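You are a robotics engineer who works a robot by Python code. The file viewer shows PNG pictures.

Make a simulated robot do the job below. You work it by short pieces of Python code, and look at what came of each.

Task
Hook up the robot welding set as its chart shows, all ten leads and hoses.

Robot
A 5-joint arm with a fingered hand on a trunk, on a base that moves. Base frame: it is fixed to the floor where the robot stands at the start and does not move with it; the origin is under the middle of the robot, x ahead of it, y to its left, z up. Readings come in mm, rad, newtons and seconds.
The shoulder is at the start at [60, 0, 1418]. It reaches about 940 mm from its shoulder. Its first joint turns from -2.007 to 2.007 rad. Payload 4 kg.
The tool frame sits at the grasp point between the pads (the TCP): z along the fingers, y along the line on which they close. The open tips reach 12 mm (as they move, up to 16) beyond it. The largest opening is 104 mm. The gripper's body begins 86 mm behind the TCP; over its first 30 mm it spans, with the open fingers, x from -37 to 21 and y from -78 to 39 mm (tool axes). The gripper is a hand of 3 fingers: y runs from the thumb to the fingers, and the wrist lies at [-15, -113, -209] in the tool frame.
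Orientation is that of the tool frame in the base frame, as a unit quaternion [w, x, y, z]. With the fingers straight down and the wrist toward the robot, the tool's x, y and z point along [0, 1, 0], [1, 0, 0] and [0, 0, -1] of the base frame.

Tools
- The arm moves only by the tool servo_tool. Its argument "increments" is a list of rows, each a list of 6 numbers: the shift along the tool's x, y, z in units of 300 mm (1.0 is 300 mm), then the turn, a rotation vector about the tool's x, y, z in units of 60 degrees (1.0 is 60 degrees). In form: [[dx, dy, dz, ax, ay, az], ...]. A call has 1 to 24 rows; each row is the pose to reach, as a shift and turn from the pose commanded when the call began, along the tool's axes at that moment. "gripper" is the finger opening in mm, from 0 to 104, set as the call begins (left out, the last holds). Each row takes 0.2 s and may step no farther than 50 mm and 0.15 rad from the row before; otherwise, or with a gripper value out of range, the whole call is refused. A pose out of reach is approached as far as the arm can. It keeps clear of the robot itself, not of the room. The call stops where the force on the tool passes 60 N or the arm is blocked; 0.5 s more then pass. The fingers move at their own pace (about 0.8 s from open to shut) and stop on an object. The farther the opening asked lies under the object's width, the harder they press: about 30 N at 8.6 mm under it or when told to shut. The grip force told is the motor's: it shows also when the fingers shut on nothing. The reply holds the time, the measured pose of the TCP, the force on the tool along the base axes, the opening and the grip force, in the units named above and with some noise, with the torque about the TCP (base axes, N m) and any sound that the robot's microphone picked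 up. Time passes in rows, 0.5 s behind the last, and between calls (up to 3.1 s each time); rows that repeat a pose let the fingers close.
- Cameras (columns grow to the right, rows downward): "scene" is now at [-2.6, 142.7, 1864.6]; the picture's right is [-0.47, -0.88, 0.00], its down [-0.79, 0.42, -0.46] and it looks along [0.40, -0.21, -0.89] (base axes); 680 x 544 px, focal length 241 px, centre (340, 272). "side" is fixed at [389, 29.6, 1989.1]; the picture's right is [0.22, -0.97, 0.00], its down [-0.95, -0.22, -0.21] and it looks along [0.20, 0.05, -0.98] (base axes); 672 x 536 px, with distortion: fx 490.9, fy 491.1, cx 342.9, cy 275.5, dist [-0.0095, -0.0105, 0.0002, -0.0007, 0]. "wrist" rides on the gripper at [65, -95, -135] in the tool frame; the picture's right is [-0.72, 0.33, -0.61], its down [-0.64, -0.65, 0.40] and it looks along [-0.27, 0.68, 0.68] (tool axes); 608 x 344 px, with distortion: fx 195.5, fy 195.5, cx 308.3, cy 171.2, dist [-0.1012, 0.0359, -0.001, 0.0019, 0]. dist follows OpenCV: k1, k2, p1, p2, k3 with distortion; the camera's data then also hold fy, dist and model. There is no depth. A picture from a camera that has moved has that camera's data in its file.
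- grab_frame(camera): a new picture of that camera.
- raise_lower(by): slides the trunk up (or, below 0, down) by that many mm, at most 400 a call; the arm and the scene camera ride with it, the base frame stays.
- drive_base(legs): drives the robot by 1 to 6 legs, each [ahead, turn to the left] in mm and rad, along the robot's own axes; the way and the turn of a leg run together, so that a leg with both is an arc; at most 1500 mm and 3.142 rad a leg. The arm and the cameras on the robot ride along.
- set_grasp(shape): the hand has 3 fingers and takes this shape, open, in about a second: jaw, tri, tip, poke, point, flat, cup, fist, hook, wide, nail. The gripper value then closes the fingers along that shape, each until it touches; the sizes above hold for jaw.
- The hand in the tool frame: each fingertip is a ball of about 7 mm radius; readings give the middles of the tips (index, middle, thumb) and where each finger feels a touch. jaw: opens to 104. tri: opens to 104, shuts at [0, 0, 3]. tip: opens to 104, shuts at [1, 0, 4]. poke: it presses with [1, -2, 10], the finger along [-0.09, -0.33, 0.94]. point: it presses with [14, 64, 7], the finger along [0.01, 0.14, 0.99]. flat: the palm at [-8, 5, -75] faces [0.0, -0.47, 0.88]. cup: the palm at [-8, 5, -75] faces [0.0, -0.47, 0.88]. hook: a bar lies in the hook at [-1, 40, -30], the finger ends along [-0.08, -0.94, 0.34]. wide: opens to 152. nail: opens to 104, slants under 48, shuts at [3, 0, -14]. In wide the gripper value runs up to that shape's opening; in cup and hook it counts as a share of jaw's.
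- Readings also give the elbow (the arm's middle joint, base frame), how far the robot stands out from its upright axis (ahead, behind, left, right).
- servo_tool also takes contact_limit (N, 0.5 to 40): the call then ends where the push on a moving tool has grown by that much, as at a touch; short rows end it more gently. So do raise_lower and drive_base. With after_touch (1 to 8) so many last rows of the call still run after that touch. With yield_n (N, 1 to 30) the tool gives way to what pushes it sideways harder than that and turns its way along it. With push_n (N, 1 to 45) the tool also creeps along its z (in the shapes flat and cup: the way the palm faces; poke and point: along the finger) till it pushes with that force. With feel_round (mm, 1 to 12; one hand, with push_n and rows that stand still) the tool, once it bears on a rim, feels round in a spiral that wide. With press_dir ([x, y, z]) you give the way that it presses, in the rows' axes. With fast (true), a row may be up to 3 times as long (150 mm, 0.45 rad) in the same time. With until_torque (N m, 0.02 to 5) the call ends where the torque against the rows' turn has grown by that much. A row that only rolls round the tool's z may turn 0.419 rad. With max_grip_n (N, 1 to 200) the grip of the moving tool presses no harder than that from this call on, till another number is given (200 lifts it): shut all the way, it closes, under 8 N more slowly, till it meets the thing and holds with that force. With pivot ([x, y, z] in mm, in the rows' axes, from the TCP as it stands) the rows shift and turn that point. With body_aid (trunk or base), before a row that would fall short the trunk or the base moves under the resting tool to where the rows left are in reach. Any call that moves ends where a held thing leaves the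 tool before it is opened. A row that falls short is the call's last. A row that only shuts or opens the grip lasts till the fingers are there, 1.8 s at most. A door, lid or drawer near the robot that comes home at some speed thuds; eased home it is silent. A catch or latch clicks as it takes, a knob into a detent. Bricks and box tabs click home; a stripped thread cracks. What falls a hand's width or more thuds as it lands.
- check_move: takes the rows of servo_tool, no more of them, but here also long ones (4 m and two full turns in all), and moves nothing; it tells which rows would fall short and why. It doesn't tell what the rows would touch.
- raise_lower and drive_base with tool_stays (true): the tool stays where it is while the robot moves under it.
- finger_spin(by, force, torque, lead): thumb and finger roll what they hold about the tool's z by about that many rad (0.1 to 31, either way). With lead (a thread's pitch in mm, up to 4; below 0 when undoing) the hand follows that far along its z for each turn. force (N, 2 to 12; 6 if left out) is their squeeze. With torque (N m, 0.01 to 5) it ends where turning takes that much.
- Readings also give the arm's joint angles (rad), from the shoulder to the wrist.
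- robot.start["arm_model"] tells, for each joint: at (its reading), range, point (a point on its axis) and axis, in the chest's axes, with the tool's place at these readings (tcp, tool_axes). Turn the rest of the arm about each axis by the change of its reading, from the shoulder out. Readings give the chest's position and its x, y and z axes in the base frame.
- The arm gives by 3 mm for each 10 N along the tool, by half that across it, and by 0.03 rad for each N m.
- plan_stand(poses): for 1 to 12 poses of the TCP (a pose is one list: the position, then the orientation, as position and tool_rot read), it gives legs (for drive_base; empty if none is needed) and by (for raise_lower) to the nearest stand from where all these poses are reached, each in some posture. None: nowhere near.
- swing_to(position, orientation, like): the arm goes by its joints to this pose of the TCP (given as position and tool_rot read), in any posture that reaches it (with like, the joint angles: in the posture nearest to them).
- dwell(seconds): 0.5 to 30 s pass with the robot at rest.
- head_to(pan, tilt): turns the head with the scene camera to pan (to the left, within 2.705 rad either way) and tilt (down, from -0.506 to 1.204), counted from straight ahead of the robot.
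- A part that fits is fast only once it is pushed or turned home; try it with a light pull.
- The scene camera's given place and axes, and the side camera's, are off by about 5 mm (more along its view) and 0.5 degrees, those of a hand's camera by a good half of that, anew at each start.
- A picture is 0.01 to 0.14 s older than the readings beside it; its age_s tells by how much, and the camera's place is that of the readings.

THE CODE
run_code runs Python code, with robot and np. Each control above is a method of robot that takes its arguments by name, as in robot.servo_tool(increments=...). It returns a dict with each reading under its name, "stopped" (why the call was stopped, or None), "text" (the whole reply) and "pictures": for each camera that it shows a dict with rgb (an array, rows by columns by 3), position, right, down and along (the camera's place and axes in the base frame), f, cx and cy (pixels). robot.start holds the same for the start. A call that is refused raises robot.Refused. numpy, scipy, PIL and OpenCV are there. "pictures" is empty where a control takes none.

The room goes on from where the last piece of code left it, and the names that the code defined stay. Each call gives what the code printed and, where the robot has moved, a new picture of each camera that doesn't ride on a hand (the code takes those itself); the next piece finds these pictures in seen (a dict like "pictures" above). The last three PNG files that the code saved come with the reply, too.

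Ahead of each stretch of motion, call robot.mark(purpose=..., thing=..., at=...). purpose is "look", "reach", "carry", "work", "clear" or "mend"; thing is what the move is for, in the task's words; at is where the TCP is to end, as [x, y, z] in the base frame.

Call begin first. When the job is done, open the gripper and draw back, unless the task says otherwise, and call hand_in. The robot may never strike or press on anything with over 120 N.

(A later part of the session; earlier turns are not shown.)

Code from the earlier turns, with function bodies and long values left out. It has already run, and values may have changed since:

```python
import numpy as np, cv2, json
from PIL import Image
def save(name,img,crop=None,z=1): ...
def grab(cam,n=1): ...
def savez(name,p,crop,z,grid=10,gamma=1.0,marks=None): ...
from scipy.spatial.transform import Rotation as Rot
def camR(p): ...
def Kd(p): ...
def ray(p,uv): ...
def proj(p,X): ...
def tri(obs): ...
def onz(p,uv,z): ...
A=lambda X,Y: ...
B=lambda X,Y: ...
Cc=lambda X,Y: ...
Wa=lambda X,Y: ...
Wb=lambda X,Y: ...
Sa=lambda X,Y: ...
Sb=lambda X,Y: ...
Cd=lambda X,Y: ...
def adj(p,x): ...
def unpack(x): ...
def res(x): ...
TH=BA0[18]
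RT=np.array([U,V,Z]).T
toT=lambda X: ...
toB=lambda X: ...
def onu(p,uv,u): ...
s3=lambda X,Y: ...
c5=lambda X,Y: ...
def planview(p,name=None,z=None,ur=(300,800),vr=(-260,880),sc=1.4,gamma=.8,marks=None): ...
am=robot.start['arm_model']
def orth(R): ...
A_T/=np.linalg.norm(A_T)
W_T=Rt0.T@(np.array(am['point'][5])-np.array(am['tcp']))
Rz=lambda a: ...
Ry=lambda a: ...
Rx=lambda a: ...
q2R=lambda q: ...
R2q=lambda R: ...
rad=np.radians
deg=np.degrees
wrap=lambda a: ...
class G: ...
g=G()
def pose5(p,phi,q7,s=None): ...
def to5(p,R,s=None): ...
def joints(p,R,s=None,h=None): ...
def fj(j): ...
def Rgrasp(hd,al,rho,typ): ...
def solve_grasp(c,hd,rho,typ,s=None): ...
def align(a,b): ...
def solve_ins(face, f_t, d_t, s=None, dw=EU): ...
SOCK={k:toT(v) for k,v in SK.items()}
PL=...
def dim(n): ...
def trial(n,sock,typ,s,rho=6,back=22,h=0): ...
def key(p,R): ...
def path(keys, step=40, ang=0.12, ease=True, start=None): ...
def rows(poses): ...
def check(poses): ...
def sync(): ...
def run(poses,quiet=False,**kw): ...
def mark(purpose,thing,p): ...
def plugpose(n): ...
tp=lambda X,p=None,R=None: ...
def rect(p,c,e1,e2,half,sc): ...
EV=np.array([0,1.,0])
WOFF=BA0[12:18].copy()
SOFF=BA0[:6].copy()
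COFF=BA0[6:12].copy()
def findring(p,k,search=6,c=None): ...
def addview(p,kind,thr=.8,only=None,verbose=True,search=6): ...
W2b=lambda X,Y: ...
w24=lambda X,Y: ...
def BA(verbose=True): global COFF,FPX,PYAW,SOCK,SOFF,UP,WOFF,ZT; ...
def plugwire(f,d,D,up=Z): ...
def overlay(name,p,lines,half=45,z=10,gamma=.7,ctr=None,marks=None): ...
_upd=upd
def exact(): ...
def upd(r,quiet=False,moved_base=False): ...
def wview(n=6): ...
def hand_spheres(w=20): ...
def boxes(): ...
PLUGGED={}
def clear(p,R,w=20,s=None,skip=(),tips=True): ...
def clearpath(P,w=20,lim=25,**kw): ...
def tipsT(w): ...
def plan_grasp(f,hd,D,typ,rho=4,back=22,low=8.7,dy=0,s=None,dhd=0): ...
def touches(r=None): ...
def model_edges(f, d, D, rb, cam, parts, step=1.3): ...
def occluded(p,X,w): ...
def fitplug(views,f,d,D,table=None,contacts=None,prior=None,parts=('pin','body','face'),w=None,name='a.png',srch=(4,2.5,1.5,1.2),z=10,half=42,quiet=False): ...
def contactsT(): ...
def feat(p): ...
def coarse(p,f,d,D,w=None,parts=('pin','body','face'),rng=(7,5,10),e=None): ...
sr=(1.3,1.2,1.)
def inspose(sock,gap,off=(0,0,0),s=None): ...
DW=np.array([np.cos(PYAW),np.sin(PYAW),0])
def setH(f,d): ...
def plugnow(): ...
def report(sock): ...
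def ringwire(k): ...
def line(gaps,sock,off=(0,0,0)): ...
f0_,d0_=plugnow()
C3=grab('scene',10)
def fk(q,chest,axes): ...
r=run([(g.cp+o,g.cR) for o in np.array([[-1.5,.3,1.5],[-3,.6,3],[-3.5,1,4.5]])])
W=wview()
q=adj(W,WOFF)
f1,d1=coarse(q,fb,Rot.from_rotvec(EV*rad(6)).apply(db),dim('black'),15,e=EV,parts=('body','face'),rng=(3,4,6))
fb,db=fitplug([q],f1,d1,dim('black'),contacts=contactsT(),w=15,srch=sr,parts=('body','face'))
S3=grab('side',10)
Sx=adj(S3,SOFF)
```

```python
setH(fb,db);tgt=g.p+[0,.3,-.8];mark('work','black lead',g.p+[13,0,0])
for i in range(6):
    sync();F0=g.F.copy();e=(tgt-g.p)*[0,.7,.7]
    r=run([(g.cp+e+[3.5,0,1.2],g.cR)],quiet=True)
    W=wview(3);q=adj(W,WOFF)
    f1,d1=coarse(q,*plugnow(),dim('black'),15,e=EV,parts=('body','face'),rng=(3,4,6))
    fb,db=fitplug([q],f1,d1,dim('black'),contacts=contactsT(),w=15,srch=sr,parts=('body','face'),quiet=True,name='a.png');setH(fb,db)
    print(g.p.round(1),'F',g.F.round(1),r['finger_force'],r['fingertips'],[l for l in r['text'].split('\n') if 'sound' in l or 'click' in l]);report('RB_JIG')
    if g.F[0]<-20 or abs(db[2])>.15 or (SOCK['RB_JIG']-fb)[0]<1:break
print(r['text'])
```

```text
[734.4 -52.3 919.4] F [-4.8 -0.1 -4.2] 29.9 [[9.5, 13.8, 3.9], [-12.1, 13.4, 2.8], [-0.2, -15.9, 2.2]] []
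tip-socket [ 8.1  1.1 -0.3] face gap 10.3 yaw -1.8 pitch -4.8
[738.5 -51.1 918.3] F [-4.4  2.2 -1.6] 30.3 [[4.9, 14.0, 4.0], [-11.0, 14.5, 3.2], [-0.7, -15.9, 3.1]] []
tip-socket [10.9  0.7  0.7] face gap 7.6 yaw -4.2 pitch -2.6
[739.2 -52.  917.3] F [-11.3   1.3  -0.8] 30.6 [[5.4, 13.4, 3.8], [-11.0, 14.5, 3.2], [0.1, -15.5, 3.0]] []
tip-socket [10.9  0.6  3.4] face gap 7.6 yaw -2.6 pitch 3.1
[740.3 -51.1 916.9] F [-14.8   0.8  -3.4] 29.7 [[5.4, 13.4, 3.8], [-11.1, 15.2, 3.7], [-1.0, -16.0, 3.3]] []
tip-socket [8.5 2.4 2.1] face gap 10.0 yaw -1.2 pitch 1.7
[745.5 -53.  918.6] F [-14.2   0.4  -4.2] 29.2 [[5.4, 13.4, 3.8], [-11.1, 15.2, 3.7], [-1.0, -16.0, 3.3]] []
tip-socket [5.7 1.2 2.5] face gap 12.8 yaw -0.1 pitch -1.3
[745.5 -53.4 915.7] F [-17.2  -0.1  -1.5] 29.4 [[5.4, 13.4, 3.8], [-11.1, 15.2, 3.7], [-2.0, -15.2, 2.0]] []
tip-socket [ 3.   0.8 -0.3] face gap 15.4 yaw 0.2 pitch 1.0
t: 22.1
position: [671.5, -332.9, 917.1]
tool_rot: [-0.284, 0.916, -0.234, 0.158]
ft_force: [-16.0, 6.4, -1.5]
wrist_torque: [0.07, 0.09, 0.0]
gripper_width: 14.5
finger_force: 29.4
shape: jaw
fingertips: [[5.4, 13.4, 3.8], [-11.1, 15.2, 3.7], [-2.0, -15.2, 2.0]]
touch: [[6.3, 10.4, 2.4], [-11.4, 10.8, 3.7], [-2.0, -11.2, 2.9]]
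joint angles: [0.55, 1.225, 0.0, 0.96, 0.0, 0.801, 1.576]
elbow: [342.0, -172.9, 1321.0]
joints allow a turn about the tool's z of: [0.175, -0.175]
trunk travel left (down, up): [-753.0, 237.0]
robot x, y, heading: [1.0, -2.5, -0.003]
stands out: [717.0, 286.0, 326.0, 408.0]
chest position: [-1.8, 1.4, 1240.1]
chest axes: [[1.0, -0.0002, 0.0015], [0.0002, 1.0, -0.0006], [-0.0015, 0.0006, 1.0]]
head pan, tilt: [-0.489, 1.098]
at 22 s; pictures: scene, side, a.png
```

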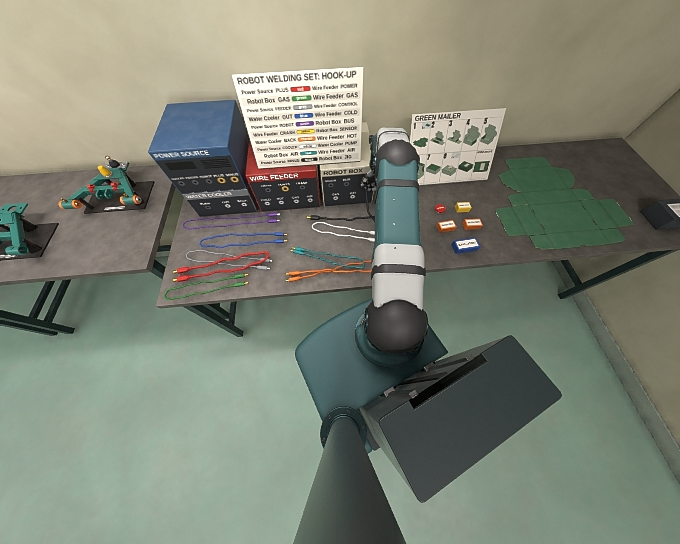

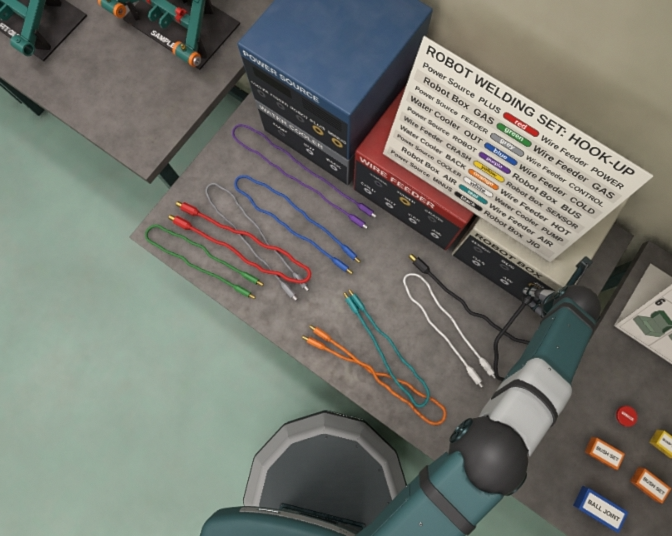

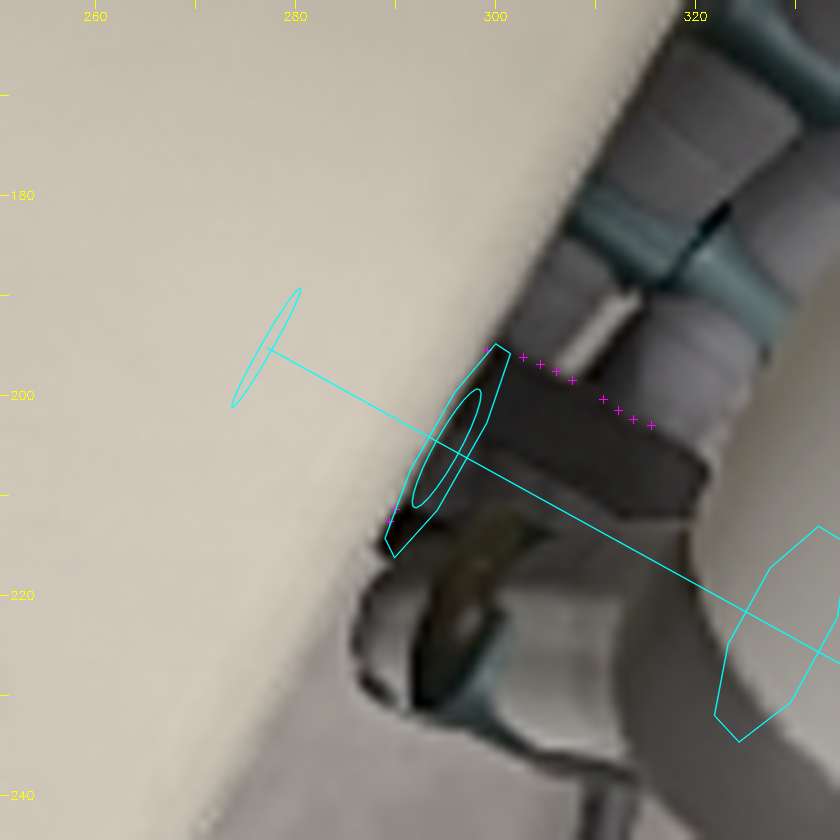

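```python
STD=('t','position','tool_rot','ft_force','wrist_torque','gripper_width','finger_force','shape','fingertips','joint angles','elbow','trunk travel left (down, up)','robot x, y, heading','stands out','chest position','chest axes','head pan, tilt',"joints allow a turn about the tool's z of",'touch')
for l in g.log[-7:]:print(l['t'],[x for x in l['text'].split('\n') if x.split(':')[0] not in STD],toT(l['wrist_torque']).round(2))
S3=grab('side',10);Sx=adj(S3,SOFF)
home=lambda k,n:plugwire(SOCK[k],DW,dim(n))[:2]+ringwire(k)
im1=overlay(None,Sx,home('RB_JIG','black'),half=25,z=16,gamma=.5);c0=np.vstack([proj(Sx,toB(l)) for l in home('RB_JIG','black')]).mean(0)
im2=overlay(None,Sx,[],half=25,z=16,gamma=.5,ctr=c0);Image.fromarray(np.hstack([im1,im2])).save('b.png')
q=adj(wview(),WOFF);overlay('a.png',q,home('RB_JIG','black'),half=42,z=10,gamma=.5)
```

```text
18.5 [] [ 0.01  0.01 -0.01]
19.2 [] [-0.03  0.07  0.01]
19.8 [] [-0.04 -0.03  0.08]
20.5 [] [-0.02  0.02  0.06]
21.0 [] [-0.02  0.06  0.03]
21.5 ['heard: snap'] [0.05 0.07 0.08]
22.1 [] [0.03 0.11 0.  ]
at 22 s; pictures: b.png, a.png
```

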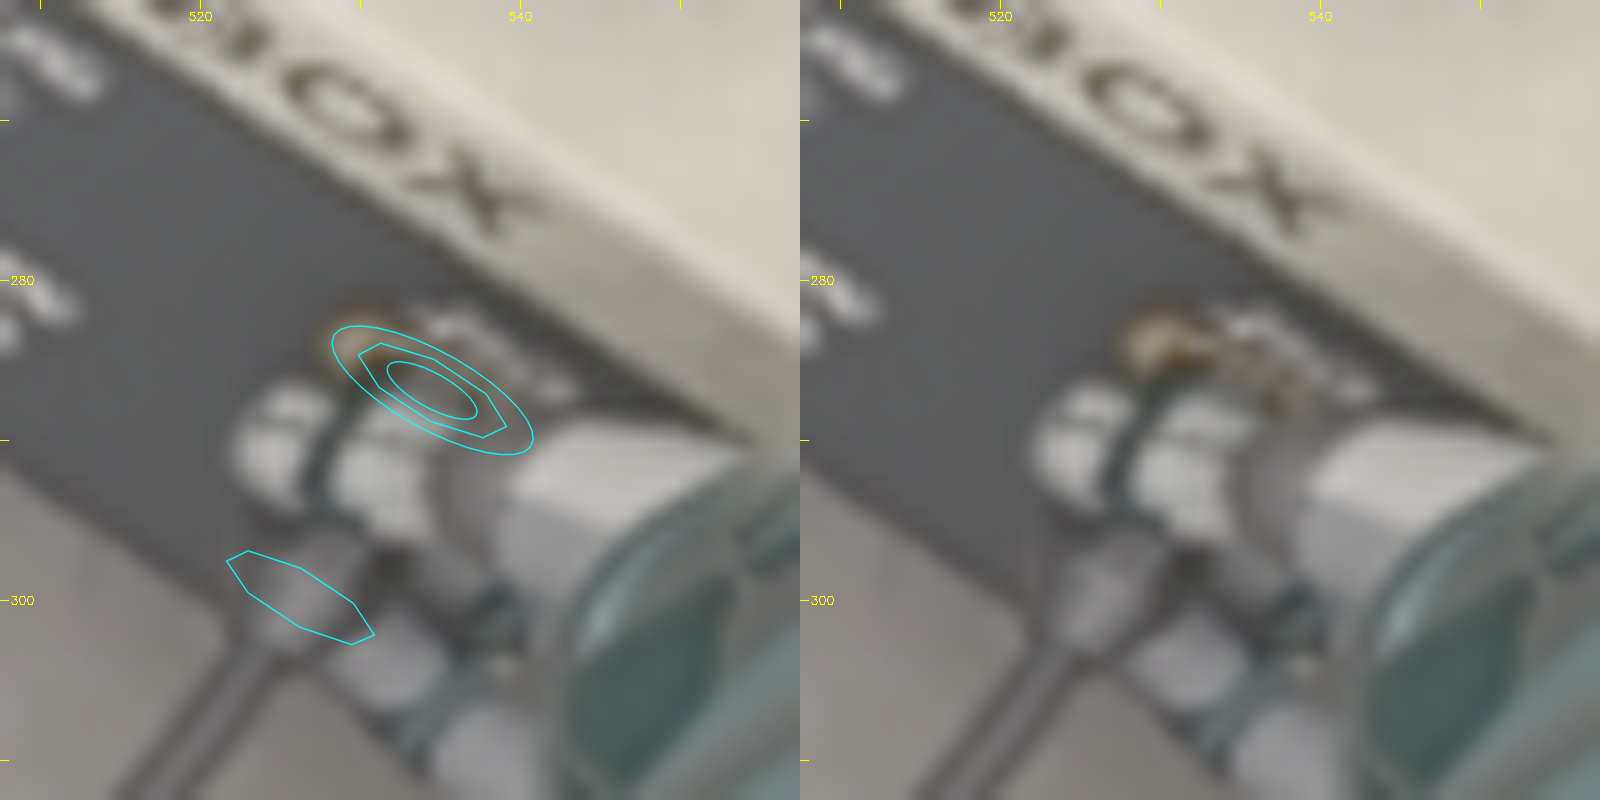

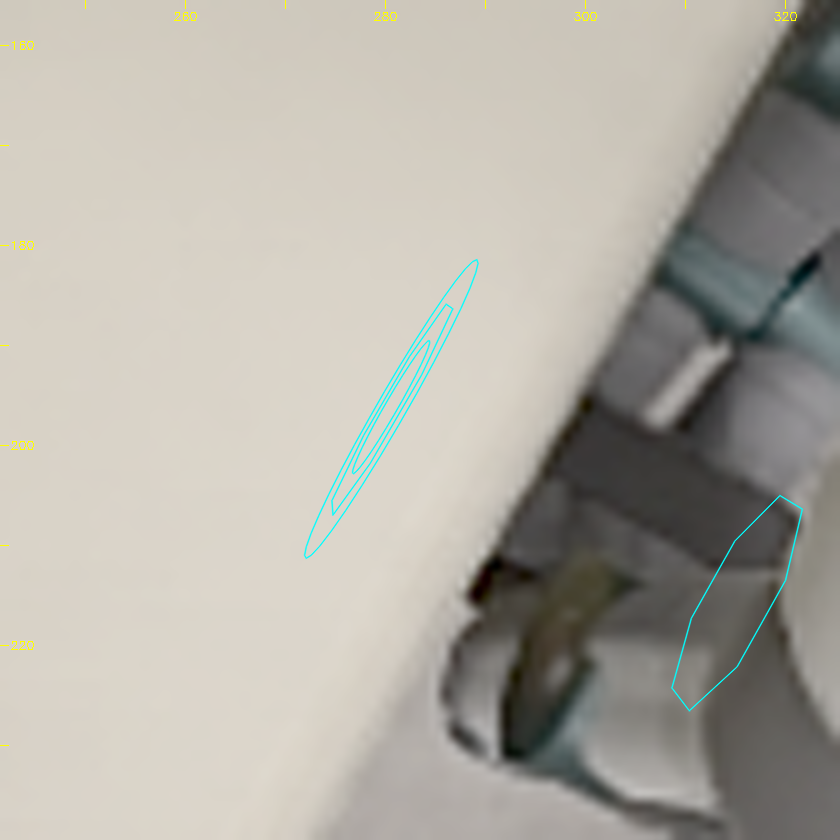

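```python
def upd(r,quiet=False,moved_base=False):
    _upd(r,True,moved_base);exact()
    ex=[l for l in r['text'].split('\n') if l.split(':')[0] not in STD and not l.startswith('stopped')]
    if not quiet or ex:print('t',r['t'],'p',g.p.round(1),'F',g.F.round(1),'open',r['gripper_width'],'grip',r['finger_force'],'stop',r['stopped'],ex,'touch',[None if t is None else t.tolist() for t in touches(r)])
    return r
sync();ph=g.p.copy();mark('work','black lead',ph)
r=run([(g.cp+o,g.cR) for o in np.array([[-5,0,-.7],[-10,0,-1.5],[-14,0,-2]])])
print(g.p-ph)
if g.F[0]>1.5 and ph[0]-g.p[0]<4:
    PLUGGED['RB_JIG']='black2'
    sync();zt=g.R[:,2];k=key(g.p,g.R)
    mark('clear','black lead',g.p-60*zt+[-25,0,0])
    P=[(g.cp+[2,0,0],g.cR)]*2+path([k+np.r_[-25*zt+[-3,0,0],0,0],k+np.r_[-55*zt+[-30,0,15],0,0]],step=22)
    print(clearpath(P,44,20));r=run(P,gripper=44)
    S3=grab('side',10);Sx=adj(S3,SOFF);planview(Sx,'a.png');W=wview();savez('b.png',W,(0,0,608,344),2.2,grid=20,gamma=.7)
```

```text
t 23.0 p [742.5 -52.9 917.3] F [ 7.8 -0.9 -0.2] open 14.7 grip 29.8 stop None [] touch [[7.4, 10.6, 3.8], [-10.1, 11.7, 3.2], [0.4, -11.0, 2.7]]
   off [11.   0.4  3.7] [-0.06 -0.86 -0.15]
[-3.009  0.432  1.656]
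{'RB': (9.8, 0, 0), 'RB_JIG': (9.7, 9, 0)}
t 25.0 p [695.6 -85.6 975.1] F [ 0.7  0.8 -0.1] open 45.1 grip 0.0 stop None [] touch [None, None, None]
   off [-4.  -1.3 -0.5] [-0.12  0.08  0.29]
at 25 s; pictures: scene, side, a.png, b.png
```

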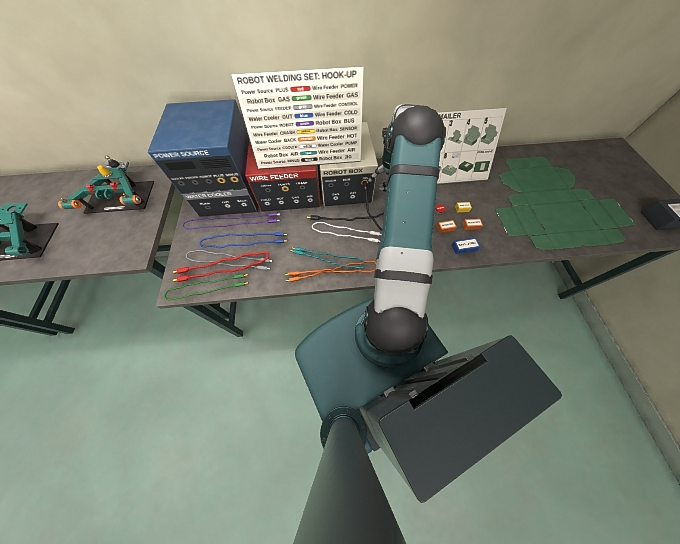

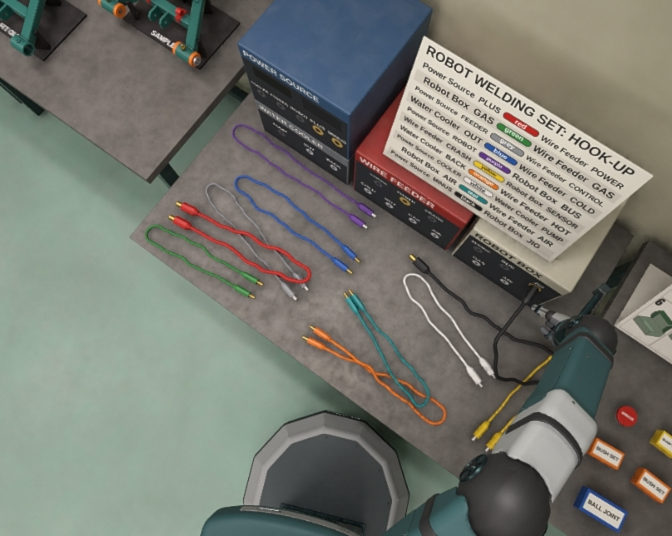

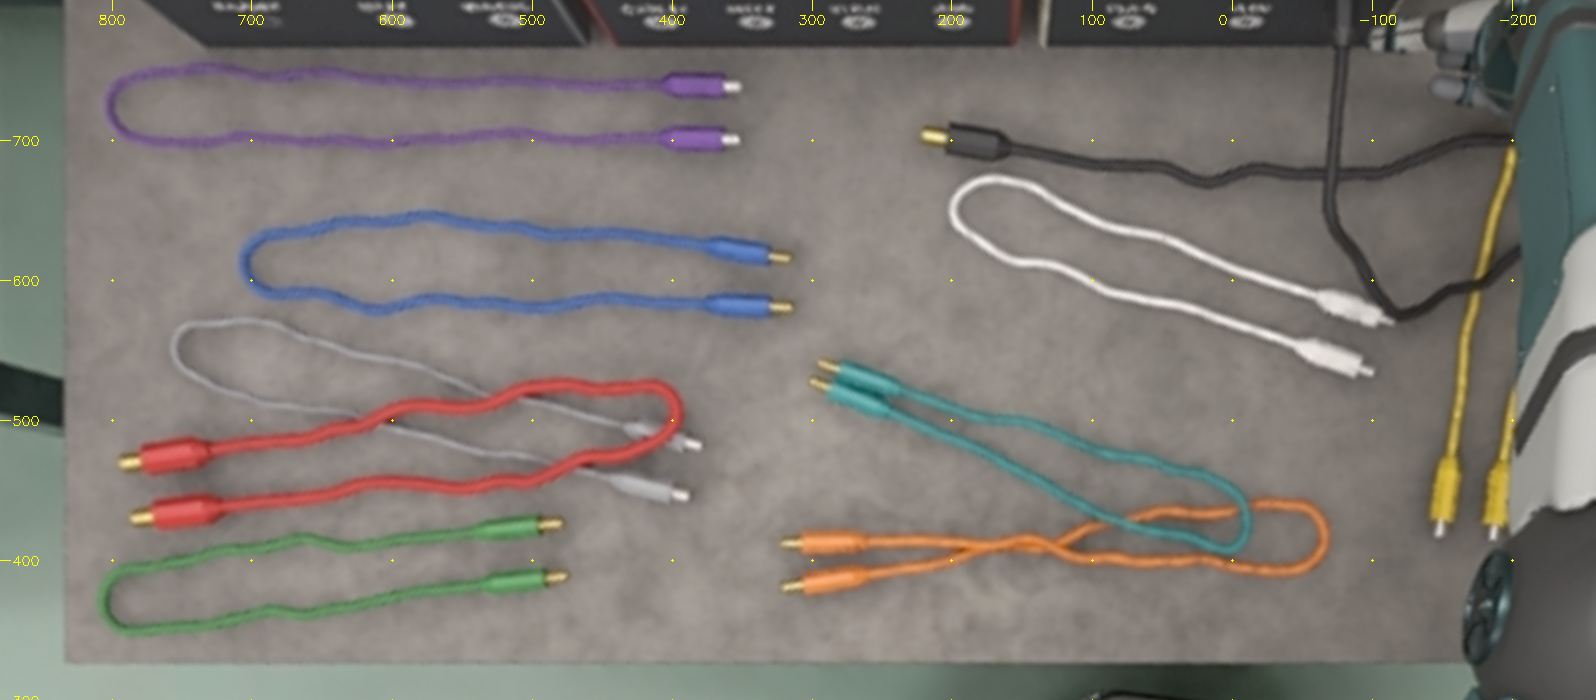

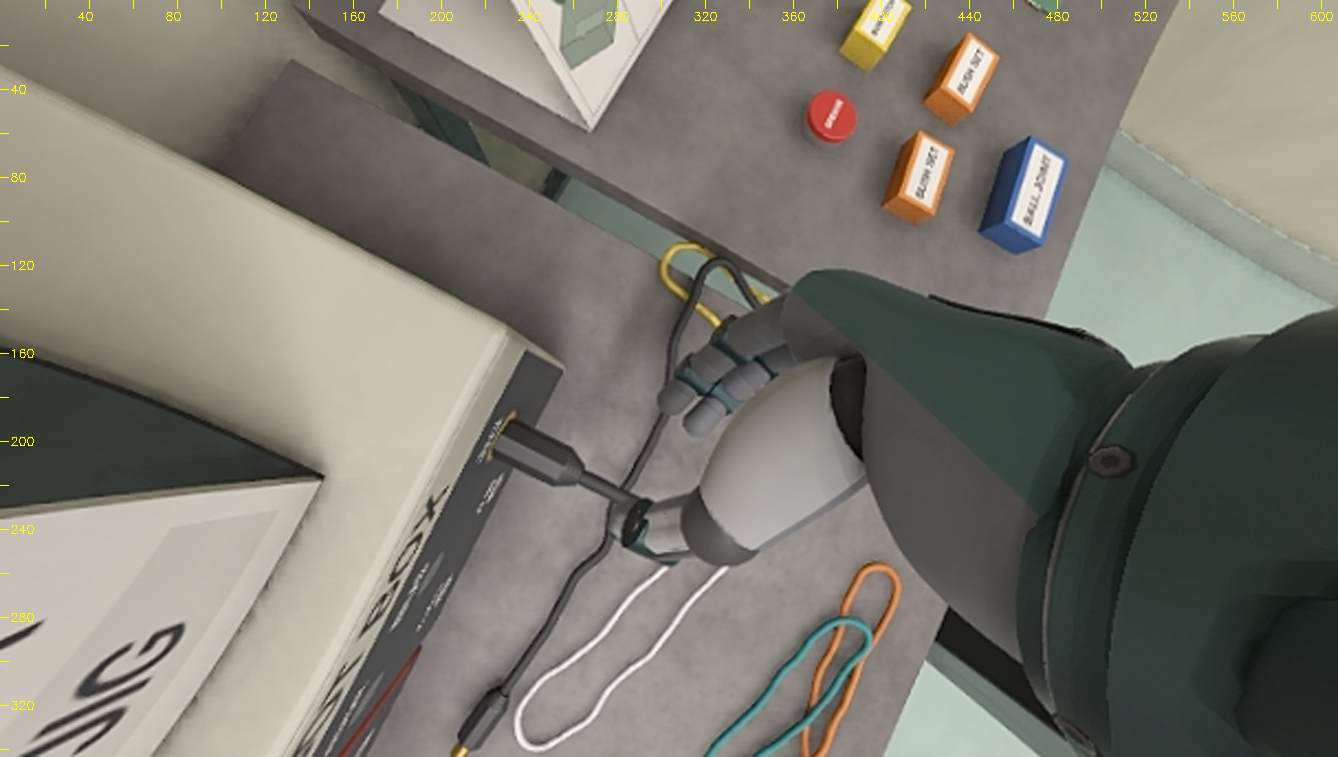

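```python
sync()
def basepose():
    x,y,h=g.r['robot x, y, heading'];return np.r_[toT([x,y,0])[:2],h-TH]
print(basepose(),g.s,deg(g.h))
def legs_to(u,v,h,back=False):
    b=basepose();dv=np.array([u,v])-b[:2];a=np.arctan2(dv[1],dv[0])+(np.pi if back else 0);L=np.linalg.norm(dv)*(-1 if back else 1)
    return [[0,float(wrap(a-b[2]))],[float(L),0],[0,float(wrap(rad(h)-a))]]
for k in PL:PL[k]=(PL[k][0]+1.2,PL[k][1]+2.5,PL[k][2])
sL=np.array([115,650,g.s[2]])
f,d,hd=plugpose('purple2');c,Rg=plan_grasp(f,hd,dim('purple'),-1,rho=2,low=10,s=sL)
jg=joints(c,Rg,sL,0);psi=g.h+jg['j1']
kt=np.r_[g.s[0]+470*np.cos(psi),g.s[1]+470*np.sin(psi),1010,jg['phi'],jg['q7']]
P=path([kt],step=45,ang=.14);print(len(P),clearpath(P,44,40),check(P)[:40])
mark('reach','purple lead',c)
r=run(P,gripper=30)
S3=grab('side',10);Sx=adj(S3,SOFF);planview(Sx,'a.png',ur=(300,800),vr=(-320,880),sc=1.3)
L_=legs_to(55,650,0);print(L_)
```

```text
[ 1.965 -1.898  0.385] [  55.073   22.58  1239.494] 22.244770926990743
alpha 19.5 D566 r510 radial-24 j1 -46 j2 1.27 j4 1.47 j6 -0.35 roll-29 pitch47 tips along [-26.6 -10.8 -21.2] height [10.  15.9 11.2]
19 {} every row is in reach
fingertips at the 
t 29.1 p [ 525.5    8.8 1010.2] F [ 0.8 -0.   0.7] open 27.3 grip 0.1 stop None [] touch [None, None, None]
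   off [0.7 0.7 0.2] [ 0.2  -0.25 -0.39]
[[0, 1.104375099877366], [654.0513225154901, 0], [0, -1.489619593905266]]
at 29 s; pictures: scene, side, a.png
```

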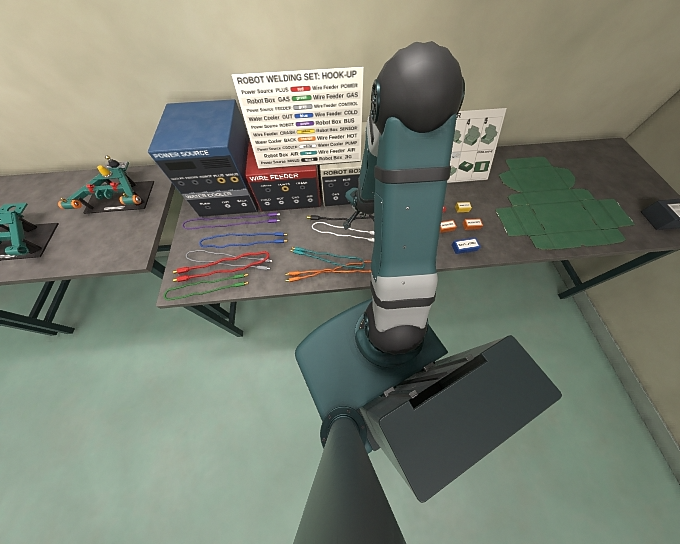

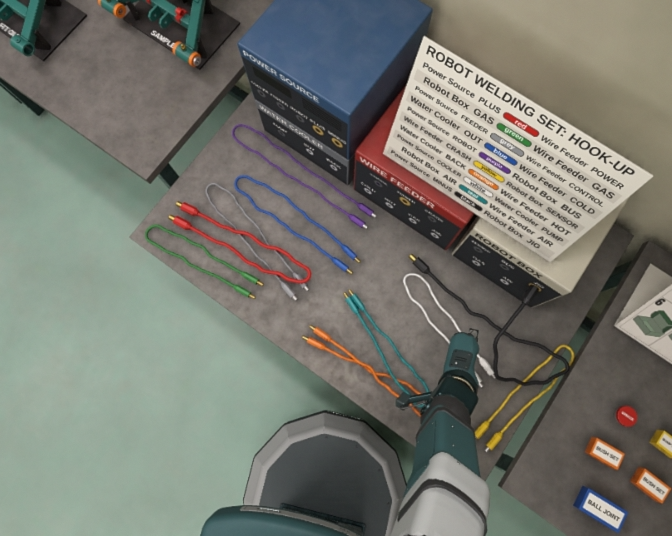

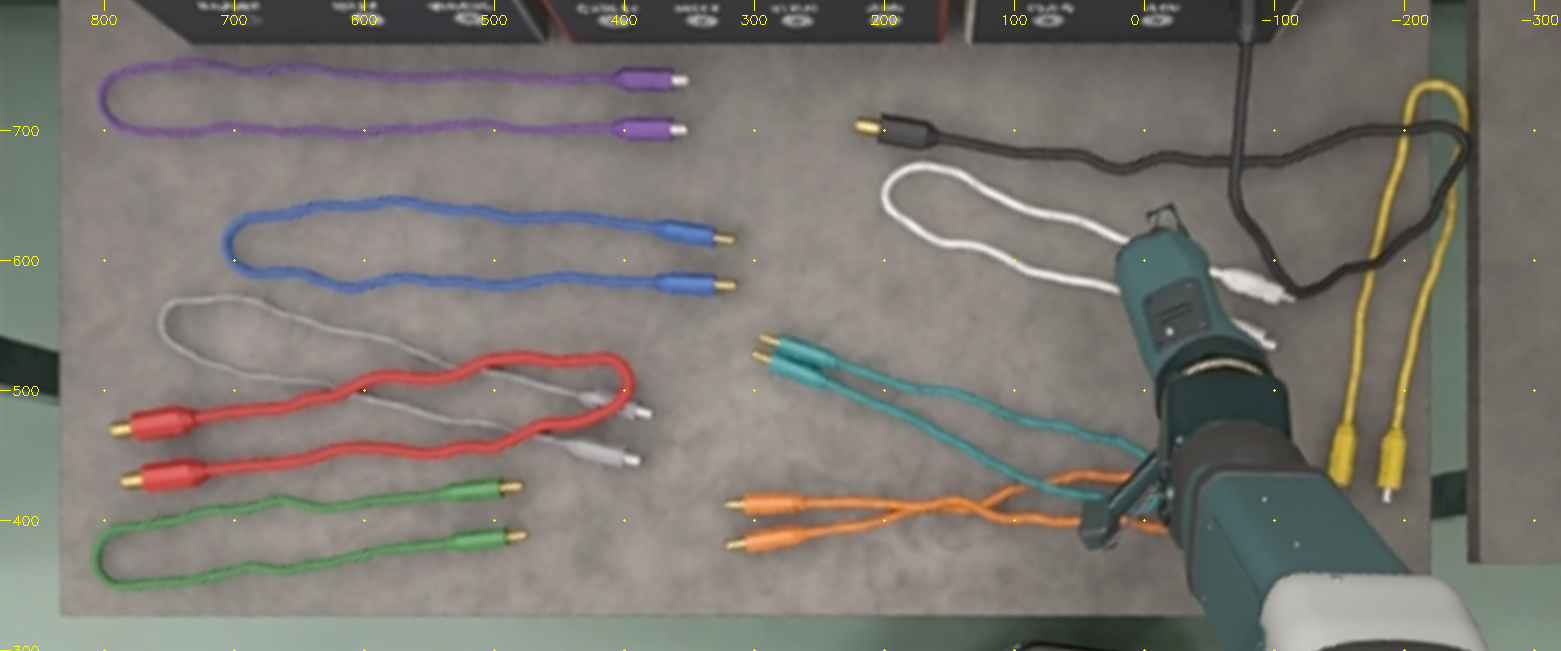

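```python
r=upd(robot.drive_base(legs=L_),moved_base=True);sync()
print(basepose(),g.s,deg(g.h),r['text'])
W=wview();savez('b.png',W,(0,0,608,344),2.2,grid=20,gamma=.7)
ob=addview(W,'w',.9)
```

```text
t 39.0 p [ 535.4  467.4 1010.3] F [0.3 0.5 0.5] open 27.3 grip 0.0 stop None [] touch [None, None, None]
[ 43.999 654.249   0.015] [ 103.227  650.923 1239.9  ] 0.8370309823716209 t: 39.0
position: [672.8, 228.2, 1008.7]
tool_rot: [0.109, 0.821, 0.546, -0.127]
ft_force: [0.5, 0.3, 0.5]
wrist_torque: [-0.02, 0.03, 0.01]
gripper_width: 27.3
finger_force: 0.0
shape: jaw
fingertips: [[6.0, 22.6, 3.8], [-10.6, 21.8, 3.8], [0.0, -21.7, 3.1]]
joint angles: [0.41, 0.456, 0.0, 2.342, 0.0, -0.407, -0.499]
elbow: [471.7, 435.6, 1529.1]
trunk travel left (down, up): [-753.0, 237.0]
robot x, y, heading: [288.4, 588.9, -0.373]
stands out: [549.0, 286.0, 326.0, 326.0]
chest position: [286.1, 585.3, 1239.9]
chest axes: [[0.931, -0.365, 0.0], [0.365, 0.931, 0.0001], [0.0, -0.0001, 1.0]]
head pan, tilt: [-0.489, 1.098]
  PS_ROBOT 0.91 [ 0.2 -0.2];  PS_PLUS 0.98 [ 0.1 -0.5];  PS_MINUS 0.98 [ 0.1 -0.7];  WC_PUMP 0.96 [0.1 0.6];  WC_OUT 0.98 [0.2 0.2];  WC_BACK 0.98 [ 0.2 -0. ];  WF_CRASH 0.66 [ 14.3 -15.8];  WF_COLD 0.97 [ 0.1 -0.3];  WF_HOT 0.55 [-0.5  0.1];  RB_BUS 0.88 [-0.6 -1.4];  RB_AIR 0.84 [-0.4 -1.4];
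at 39 s; pictures: scene, side, b.png
```

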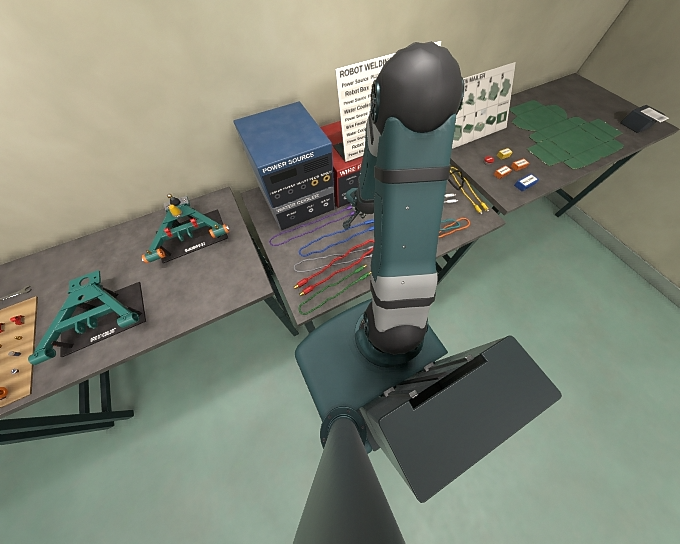

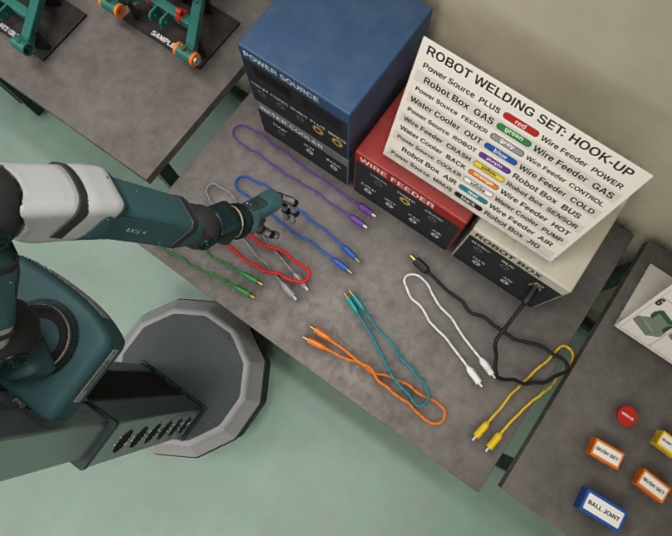

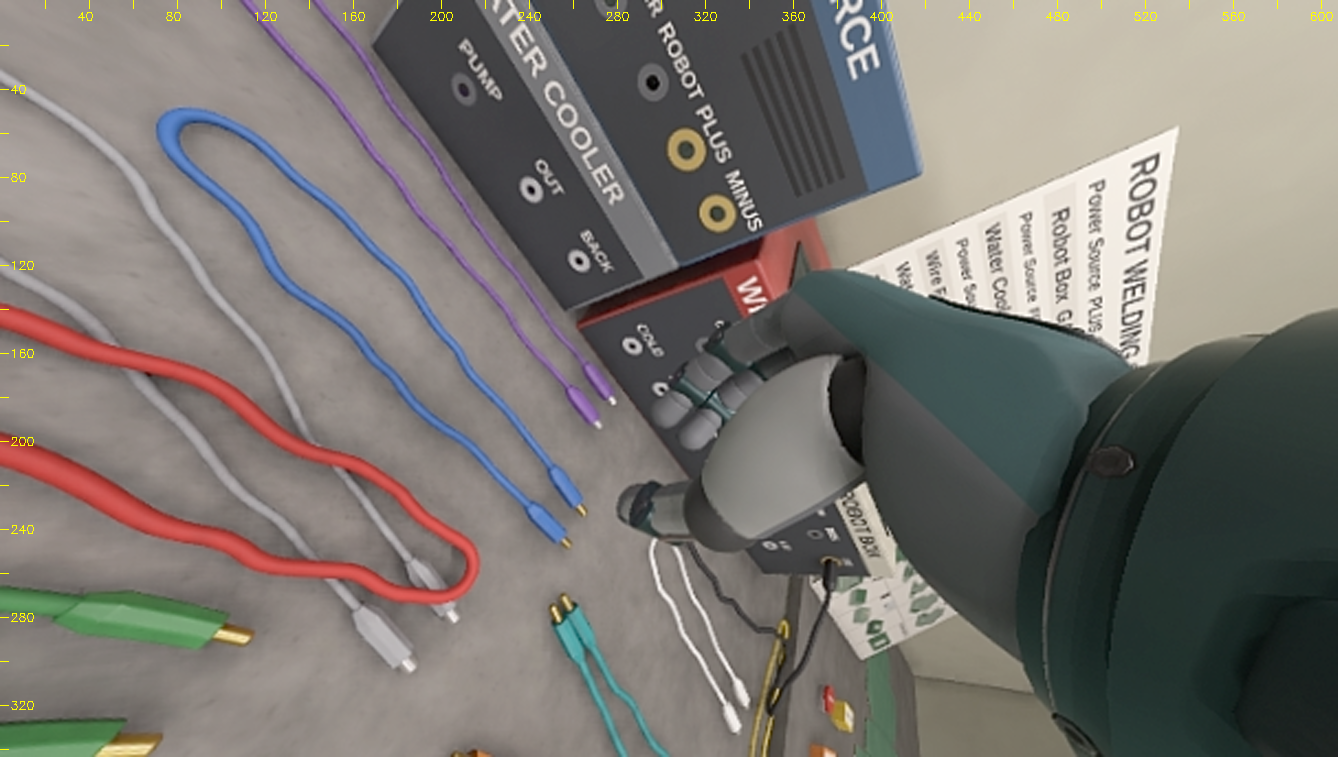

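```python
o=BA();DW=np.array([np.cos(PYAW),np.sin(PYAW),0])
def toolray(p,uv,x):
    q=adj(p,WOFF);o_=p['tR'].T@(toT(q['position'])-p['tp']);v=p['tR'].T@toT(ray(q,uv));return o_+v*(x-o_[0])/v[0]
def toolproj(p,X):return proj(adj(p,WOFF),tp(X,p['tp'],p['tR']))
tips=np.array(r['fingertips'])
savez('a.png',W,(270,115,400,255),8,gamma=.7,marks=toolproj(W,tips))
S3=grab('side',10);Sx=adj(S3,SOFF)
savez('b.png',S3,(225,175,315,240),14,gamma=.7,marks=proj(Sx,tp(np.vstack([tips,hand_spheres(27)[:-10,:3]]))))
print(g.R.T@(toT(Sx['position'])-g.p))
```

```text
cost 22.644015386302474 328
[[ 0.121 -1.42  -2.193  0.146 -0.114 -0.264]
 [-2.756 -0.819 -3.139 -0.298 -0.266  0.123]
 [-0.566  1.234 -0.482 -0.312  0.127 -0.151]]
sd w [0.733 0.819 1.04  0.083 0.071 0.097]
yaw 0.09861396182378783 zt 779.5479731582119 u [767.389 767.152 767.173 766.994] z [983.999 839.046 833.95  914.074 833.95  914.097] sd [0.002 0.998 0.797 0.788 0.776 0.864 0.965 0.897 0.881 0.92  0.938 0.971 1.221]
[[ 0.    -0.    -0.     0.    -0.    -0.   ]
 [-0.01  -0.025 -0.04   0.003 -0.003  0.004]
 [-0.026  0.01   0.027 -0.007 -0.001 -0.002]
 [ 0.411 -0.091  0.041  0.003  0.095 -0.028]
 [ 0.094  0.037 -0.135  0.011 -0.025  0.018]
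 [-1.277  0.339  0.099 -0.026 -0.023 -0.006]
 [ 0.062 -0.131 -0.105  0.001  0.018 -0.022]
 [-0.081 -0.041  0.086  0.002 -0.013  0.038]]
[-603.322 -147.376 -834.935]
at 39 s; pictures: a.png, b.png
```

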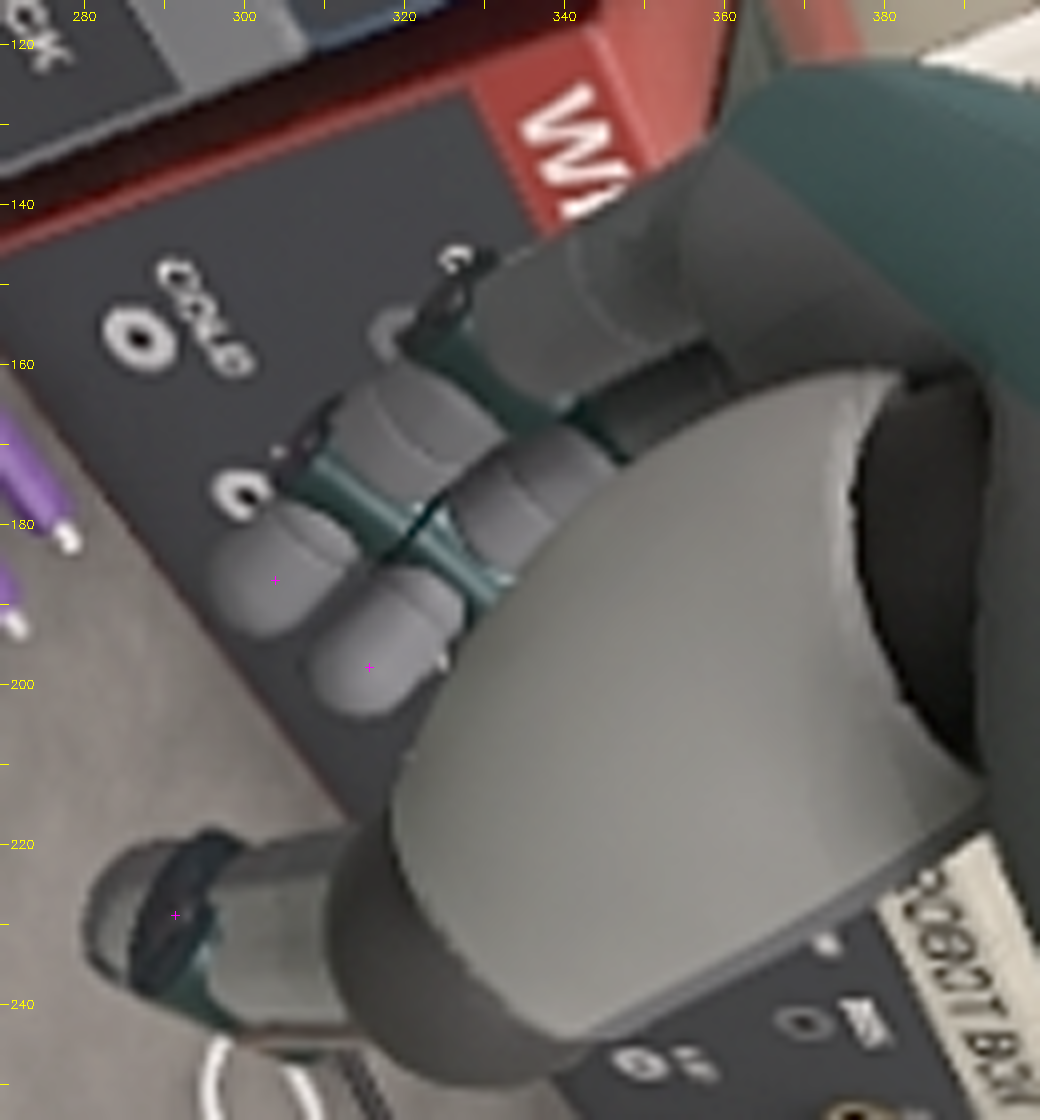

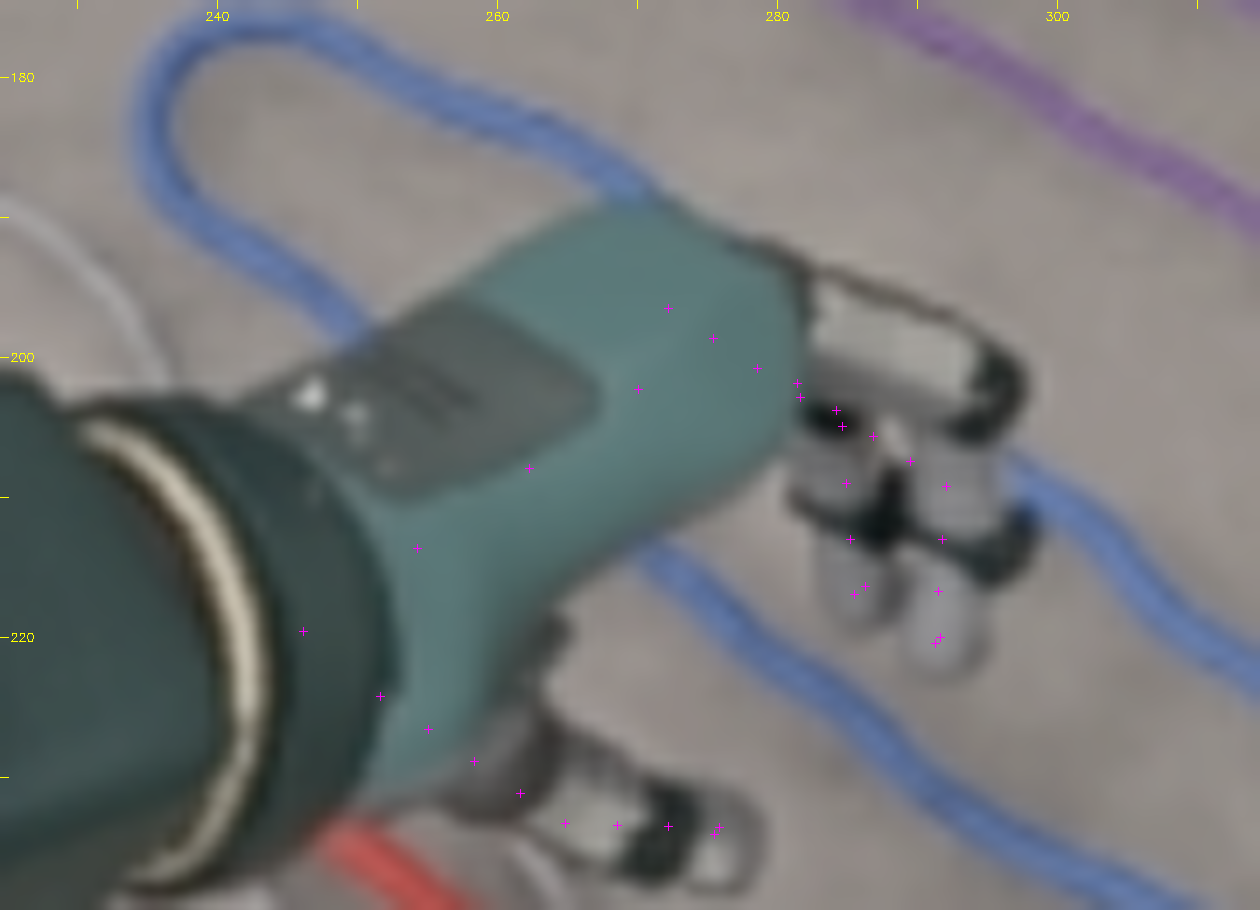

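```python
wa=lambda X,Y:np.array([270+X/8-.5,115+Y/8-.5]);sb=lambda X,Y:np.array([225+X/14-.5,175+Y/14-.5]);q=adj(W,WOFF)
for n,a,b in [('iDIP',(345,485),(845,510)),('mDIP',(450,565),(975,545)),('mPIP',(600,440),(985,390)),('mtip',(375,660),(938,635)),('tIP',(215,950),(660,830)),('tMCP',(420,950),(500,760))]:
    X,e=tri([(q,wa(*a)),(Sx,sb(*b))]);print(n,(g.R.T@(toT(X)-g.p)).round(1),e)
print('iPIP',toolray(W,wa(475,355),7),'iMCP',toolray(W,wa(800,220),8))
```

```text
iDIP [ 8.5 29.  -9.2] [array([-0.15,  0.74]), array([-0.04, -0.34])]
mDIP [-11.2  35.3  -4.9] [array([-0.12,  0.56]), array([-0.02, -0.28])]
mPIP [-12.3  50.1 -25.9] [array([ 0.21, -1.06]), array([0.09, 0.52])]
mtip [-10.4  22.    2.8] [array([-0.08,  0.34]), array([ 0.  , -0.17])]
tIP [  0.  -27.6  -8.1] [array([ 0.19, -0.59]), array([-0.05,  0.22])]
tMCP [  2.8 -36.9 -44.8] [array([ 0.27, -0.98]), array([-0.05,  0.3 ])]
iPIP [  7.     46.236 -23.817] iMCP [  8.     28.575 -74.421]
at 39 s; pictures: none, as the robot has not moved
```

```python
def hand_spheres(w=20):
    S=[];h=w/2+7.5
    def cap(a,b,r0,r1,n):
        for t in np.linspace(0,1,n):S.append(np.r_[np.array(a)*(1-t)+np.array(b)*t,r0*(1-t)+r1*t])
    for x0,x1 in((6,8),(-11,-13)):
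        pip=(x1,h*.62+34.5,-25)
        cap((x0,h,3),(x1,h+11,-6),7.5,8.5,3);cap((x1,h*.8+24,-15),pip,8.5,9,2);cap((x1,h*.45+33,-38),(x1,29,-74),9,13,4)
    cap((0,-h,3),(0,-h-6,-8),8,9,3);cap((1,-h*.8-14,-22),(3,-h*.5-26,-45),9,14,3);cap((4,-38,-60),(4,-42,-80),18,19,2)
    cap((-4,12,-88),(-6,-42,-108),25,28,4)
    cap(W_T+A_T*115,W_T,36,44,5)
    S.append(np.r_[71,-103,-144,19]);cap((60,-105,-150),(10,-95,-170),8,8,4)
    return np.array(S)
def occluded(p,X,w):
    if 'tp' not in p or w is None:return np.zeros(len(X),bool)
    S=hand_spheres(w)[:-5];C=p['tp']+S[:,:3]@p['tR'].T;cam=toT(p['position']);v=X-cam;L=np.linalg.norm(v,axis=1);v=v/L[:,None]
    t=v@(C-cam).T;d2=((C-cam)**2).sum(1)[None]-t*t
    return ((d2<(S[:,3]+1.5)**2)&(t<L[:,None]+2)&(t>30)).any(1)
ZT=779.3
def side(n=10):
    global Sx
    Sx=adj(grab('side',n),SOFF);return Sx
def locate(n,p,w=None,name='a.png',rng=(5,4,7),parts=('pin','body','face','cone'),store=True):
    f,d,hd=plugpose(n);D=dim(n)
    f,d=coarse(p,f,d,D,w,parts,rng);f,d=fitplug([p],f,d,D,table=.3,w=w,srch=(1.2,1.,1.),parts=parts,name=name)
    if store:PL[n]=(f[0],f[1],deg(np.arctan2(d[1],d[0])))
    return f,d
side();locate('purple2',Sx,name=None);locate('purple1',Sx,name=None)
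f,d,hd=plugpose('purple2');c,Rg=plan_grasp(f,hd,dim('purple'),-1,rho=2,low=9.6,dy=-5,back=23)
kg=key(c,Rg);sync();P=path([kg+[-45,20,110,0,0],kg+[-3,0,32,0,0]],step=42)
print(len(P),clearpath(P+[(c,Rg)],27,25))
mark('reach','purple lead',c);r=run(P)
W=wview();q=adj(W,WOFF);locate('purple2',q,27);print(PL['purple2'],r['fingertips'])
savez('b.png',W,(150,60,450,300),4,grid=20,gamma=.7)
```

```text
face [700.5 364.8 787.2] heading -91.4 pitch 0.0 rb 8.5 n [55] rms 0.70 sd [0.4 0.4 0.2 1.  0.5 0.2]
face [738.5 364.  787.2] heading -91.2 pitch 0.0 rb 8.6 n [55] rms 0.60 sd [0.4 0.4 0.2 1.  0.5 0.2]
alpha 18.7 D573 r517 radial-24 j1 -24 j2 1.28 j4 1.43 j6 -0.32 roll-28 pitch47 tips along [-27.6 -11.8 -22.2] height [ 9.6 15.3 10.7]
9 {'WF': (15.1, 4, 9), 'table': (2.6, 18, 9)}
t 41.3 p [694.2 389.8 822.8] F [-0.2  0.1 -0.8] open 27.3 grip 0.0 stop None [] touch [None, None, None]
   off [ 1.3  1.9 -2.7] [ 0.17  0.12 -0.34]
face [700.5 363.2 787.2] heading -91.3 pitch 0.0 rb 8.2 n [47] rms 0.39 sd [0.3 0.5 0.2 0.6 0.5 0.1]
(np.float64(700.453443527372), np.float64(363.20122802011), np.float64(-91.32427355161337)) [[6.0, 22.6, 3.8], [-10.6, 21.8, 3.8], [0.0, -21.7, 3.1]]
at 41 s; pictures: scene, side, a.png, b.png
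```

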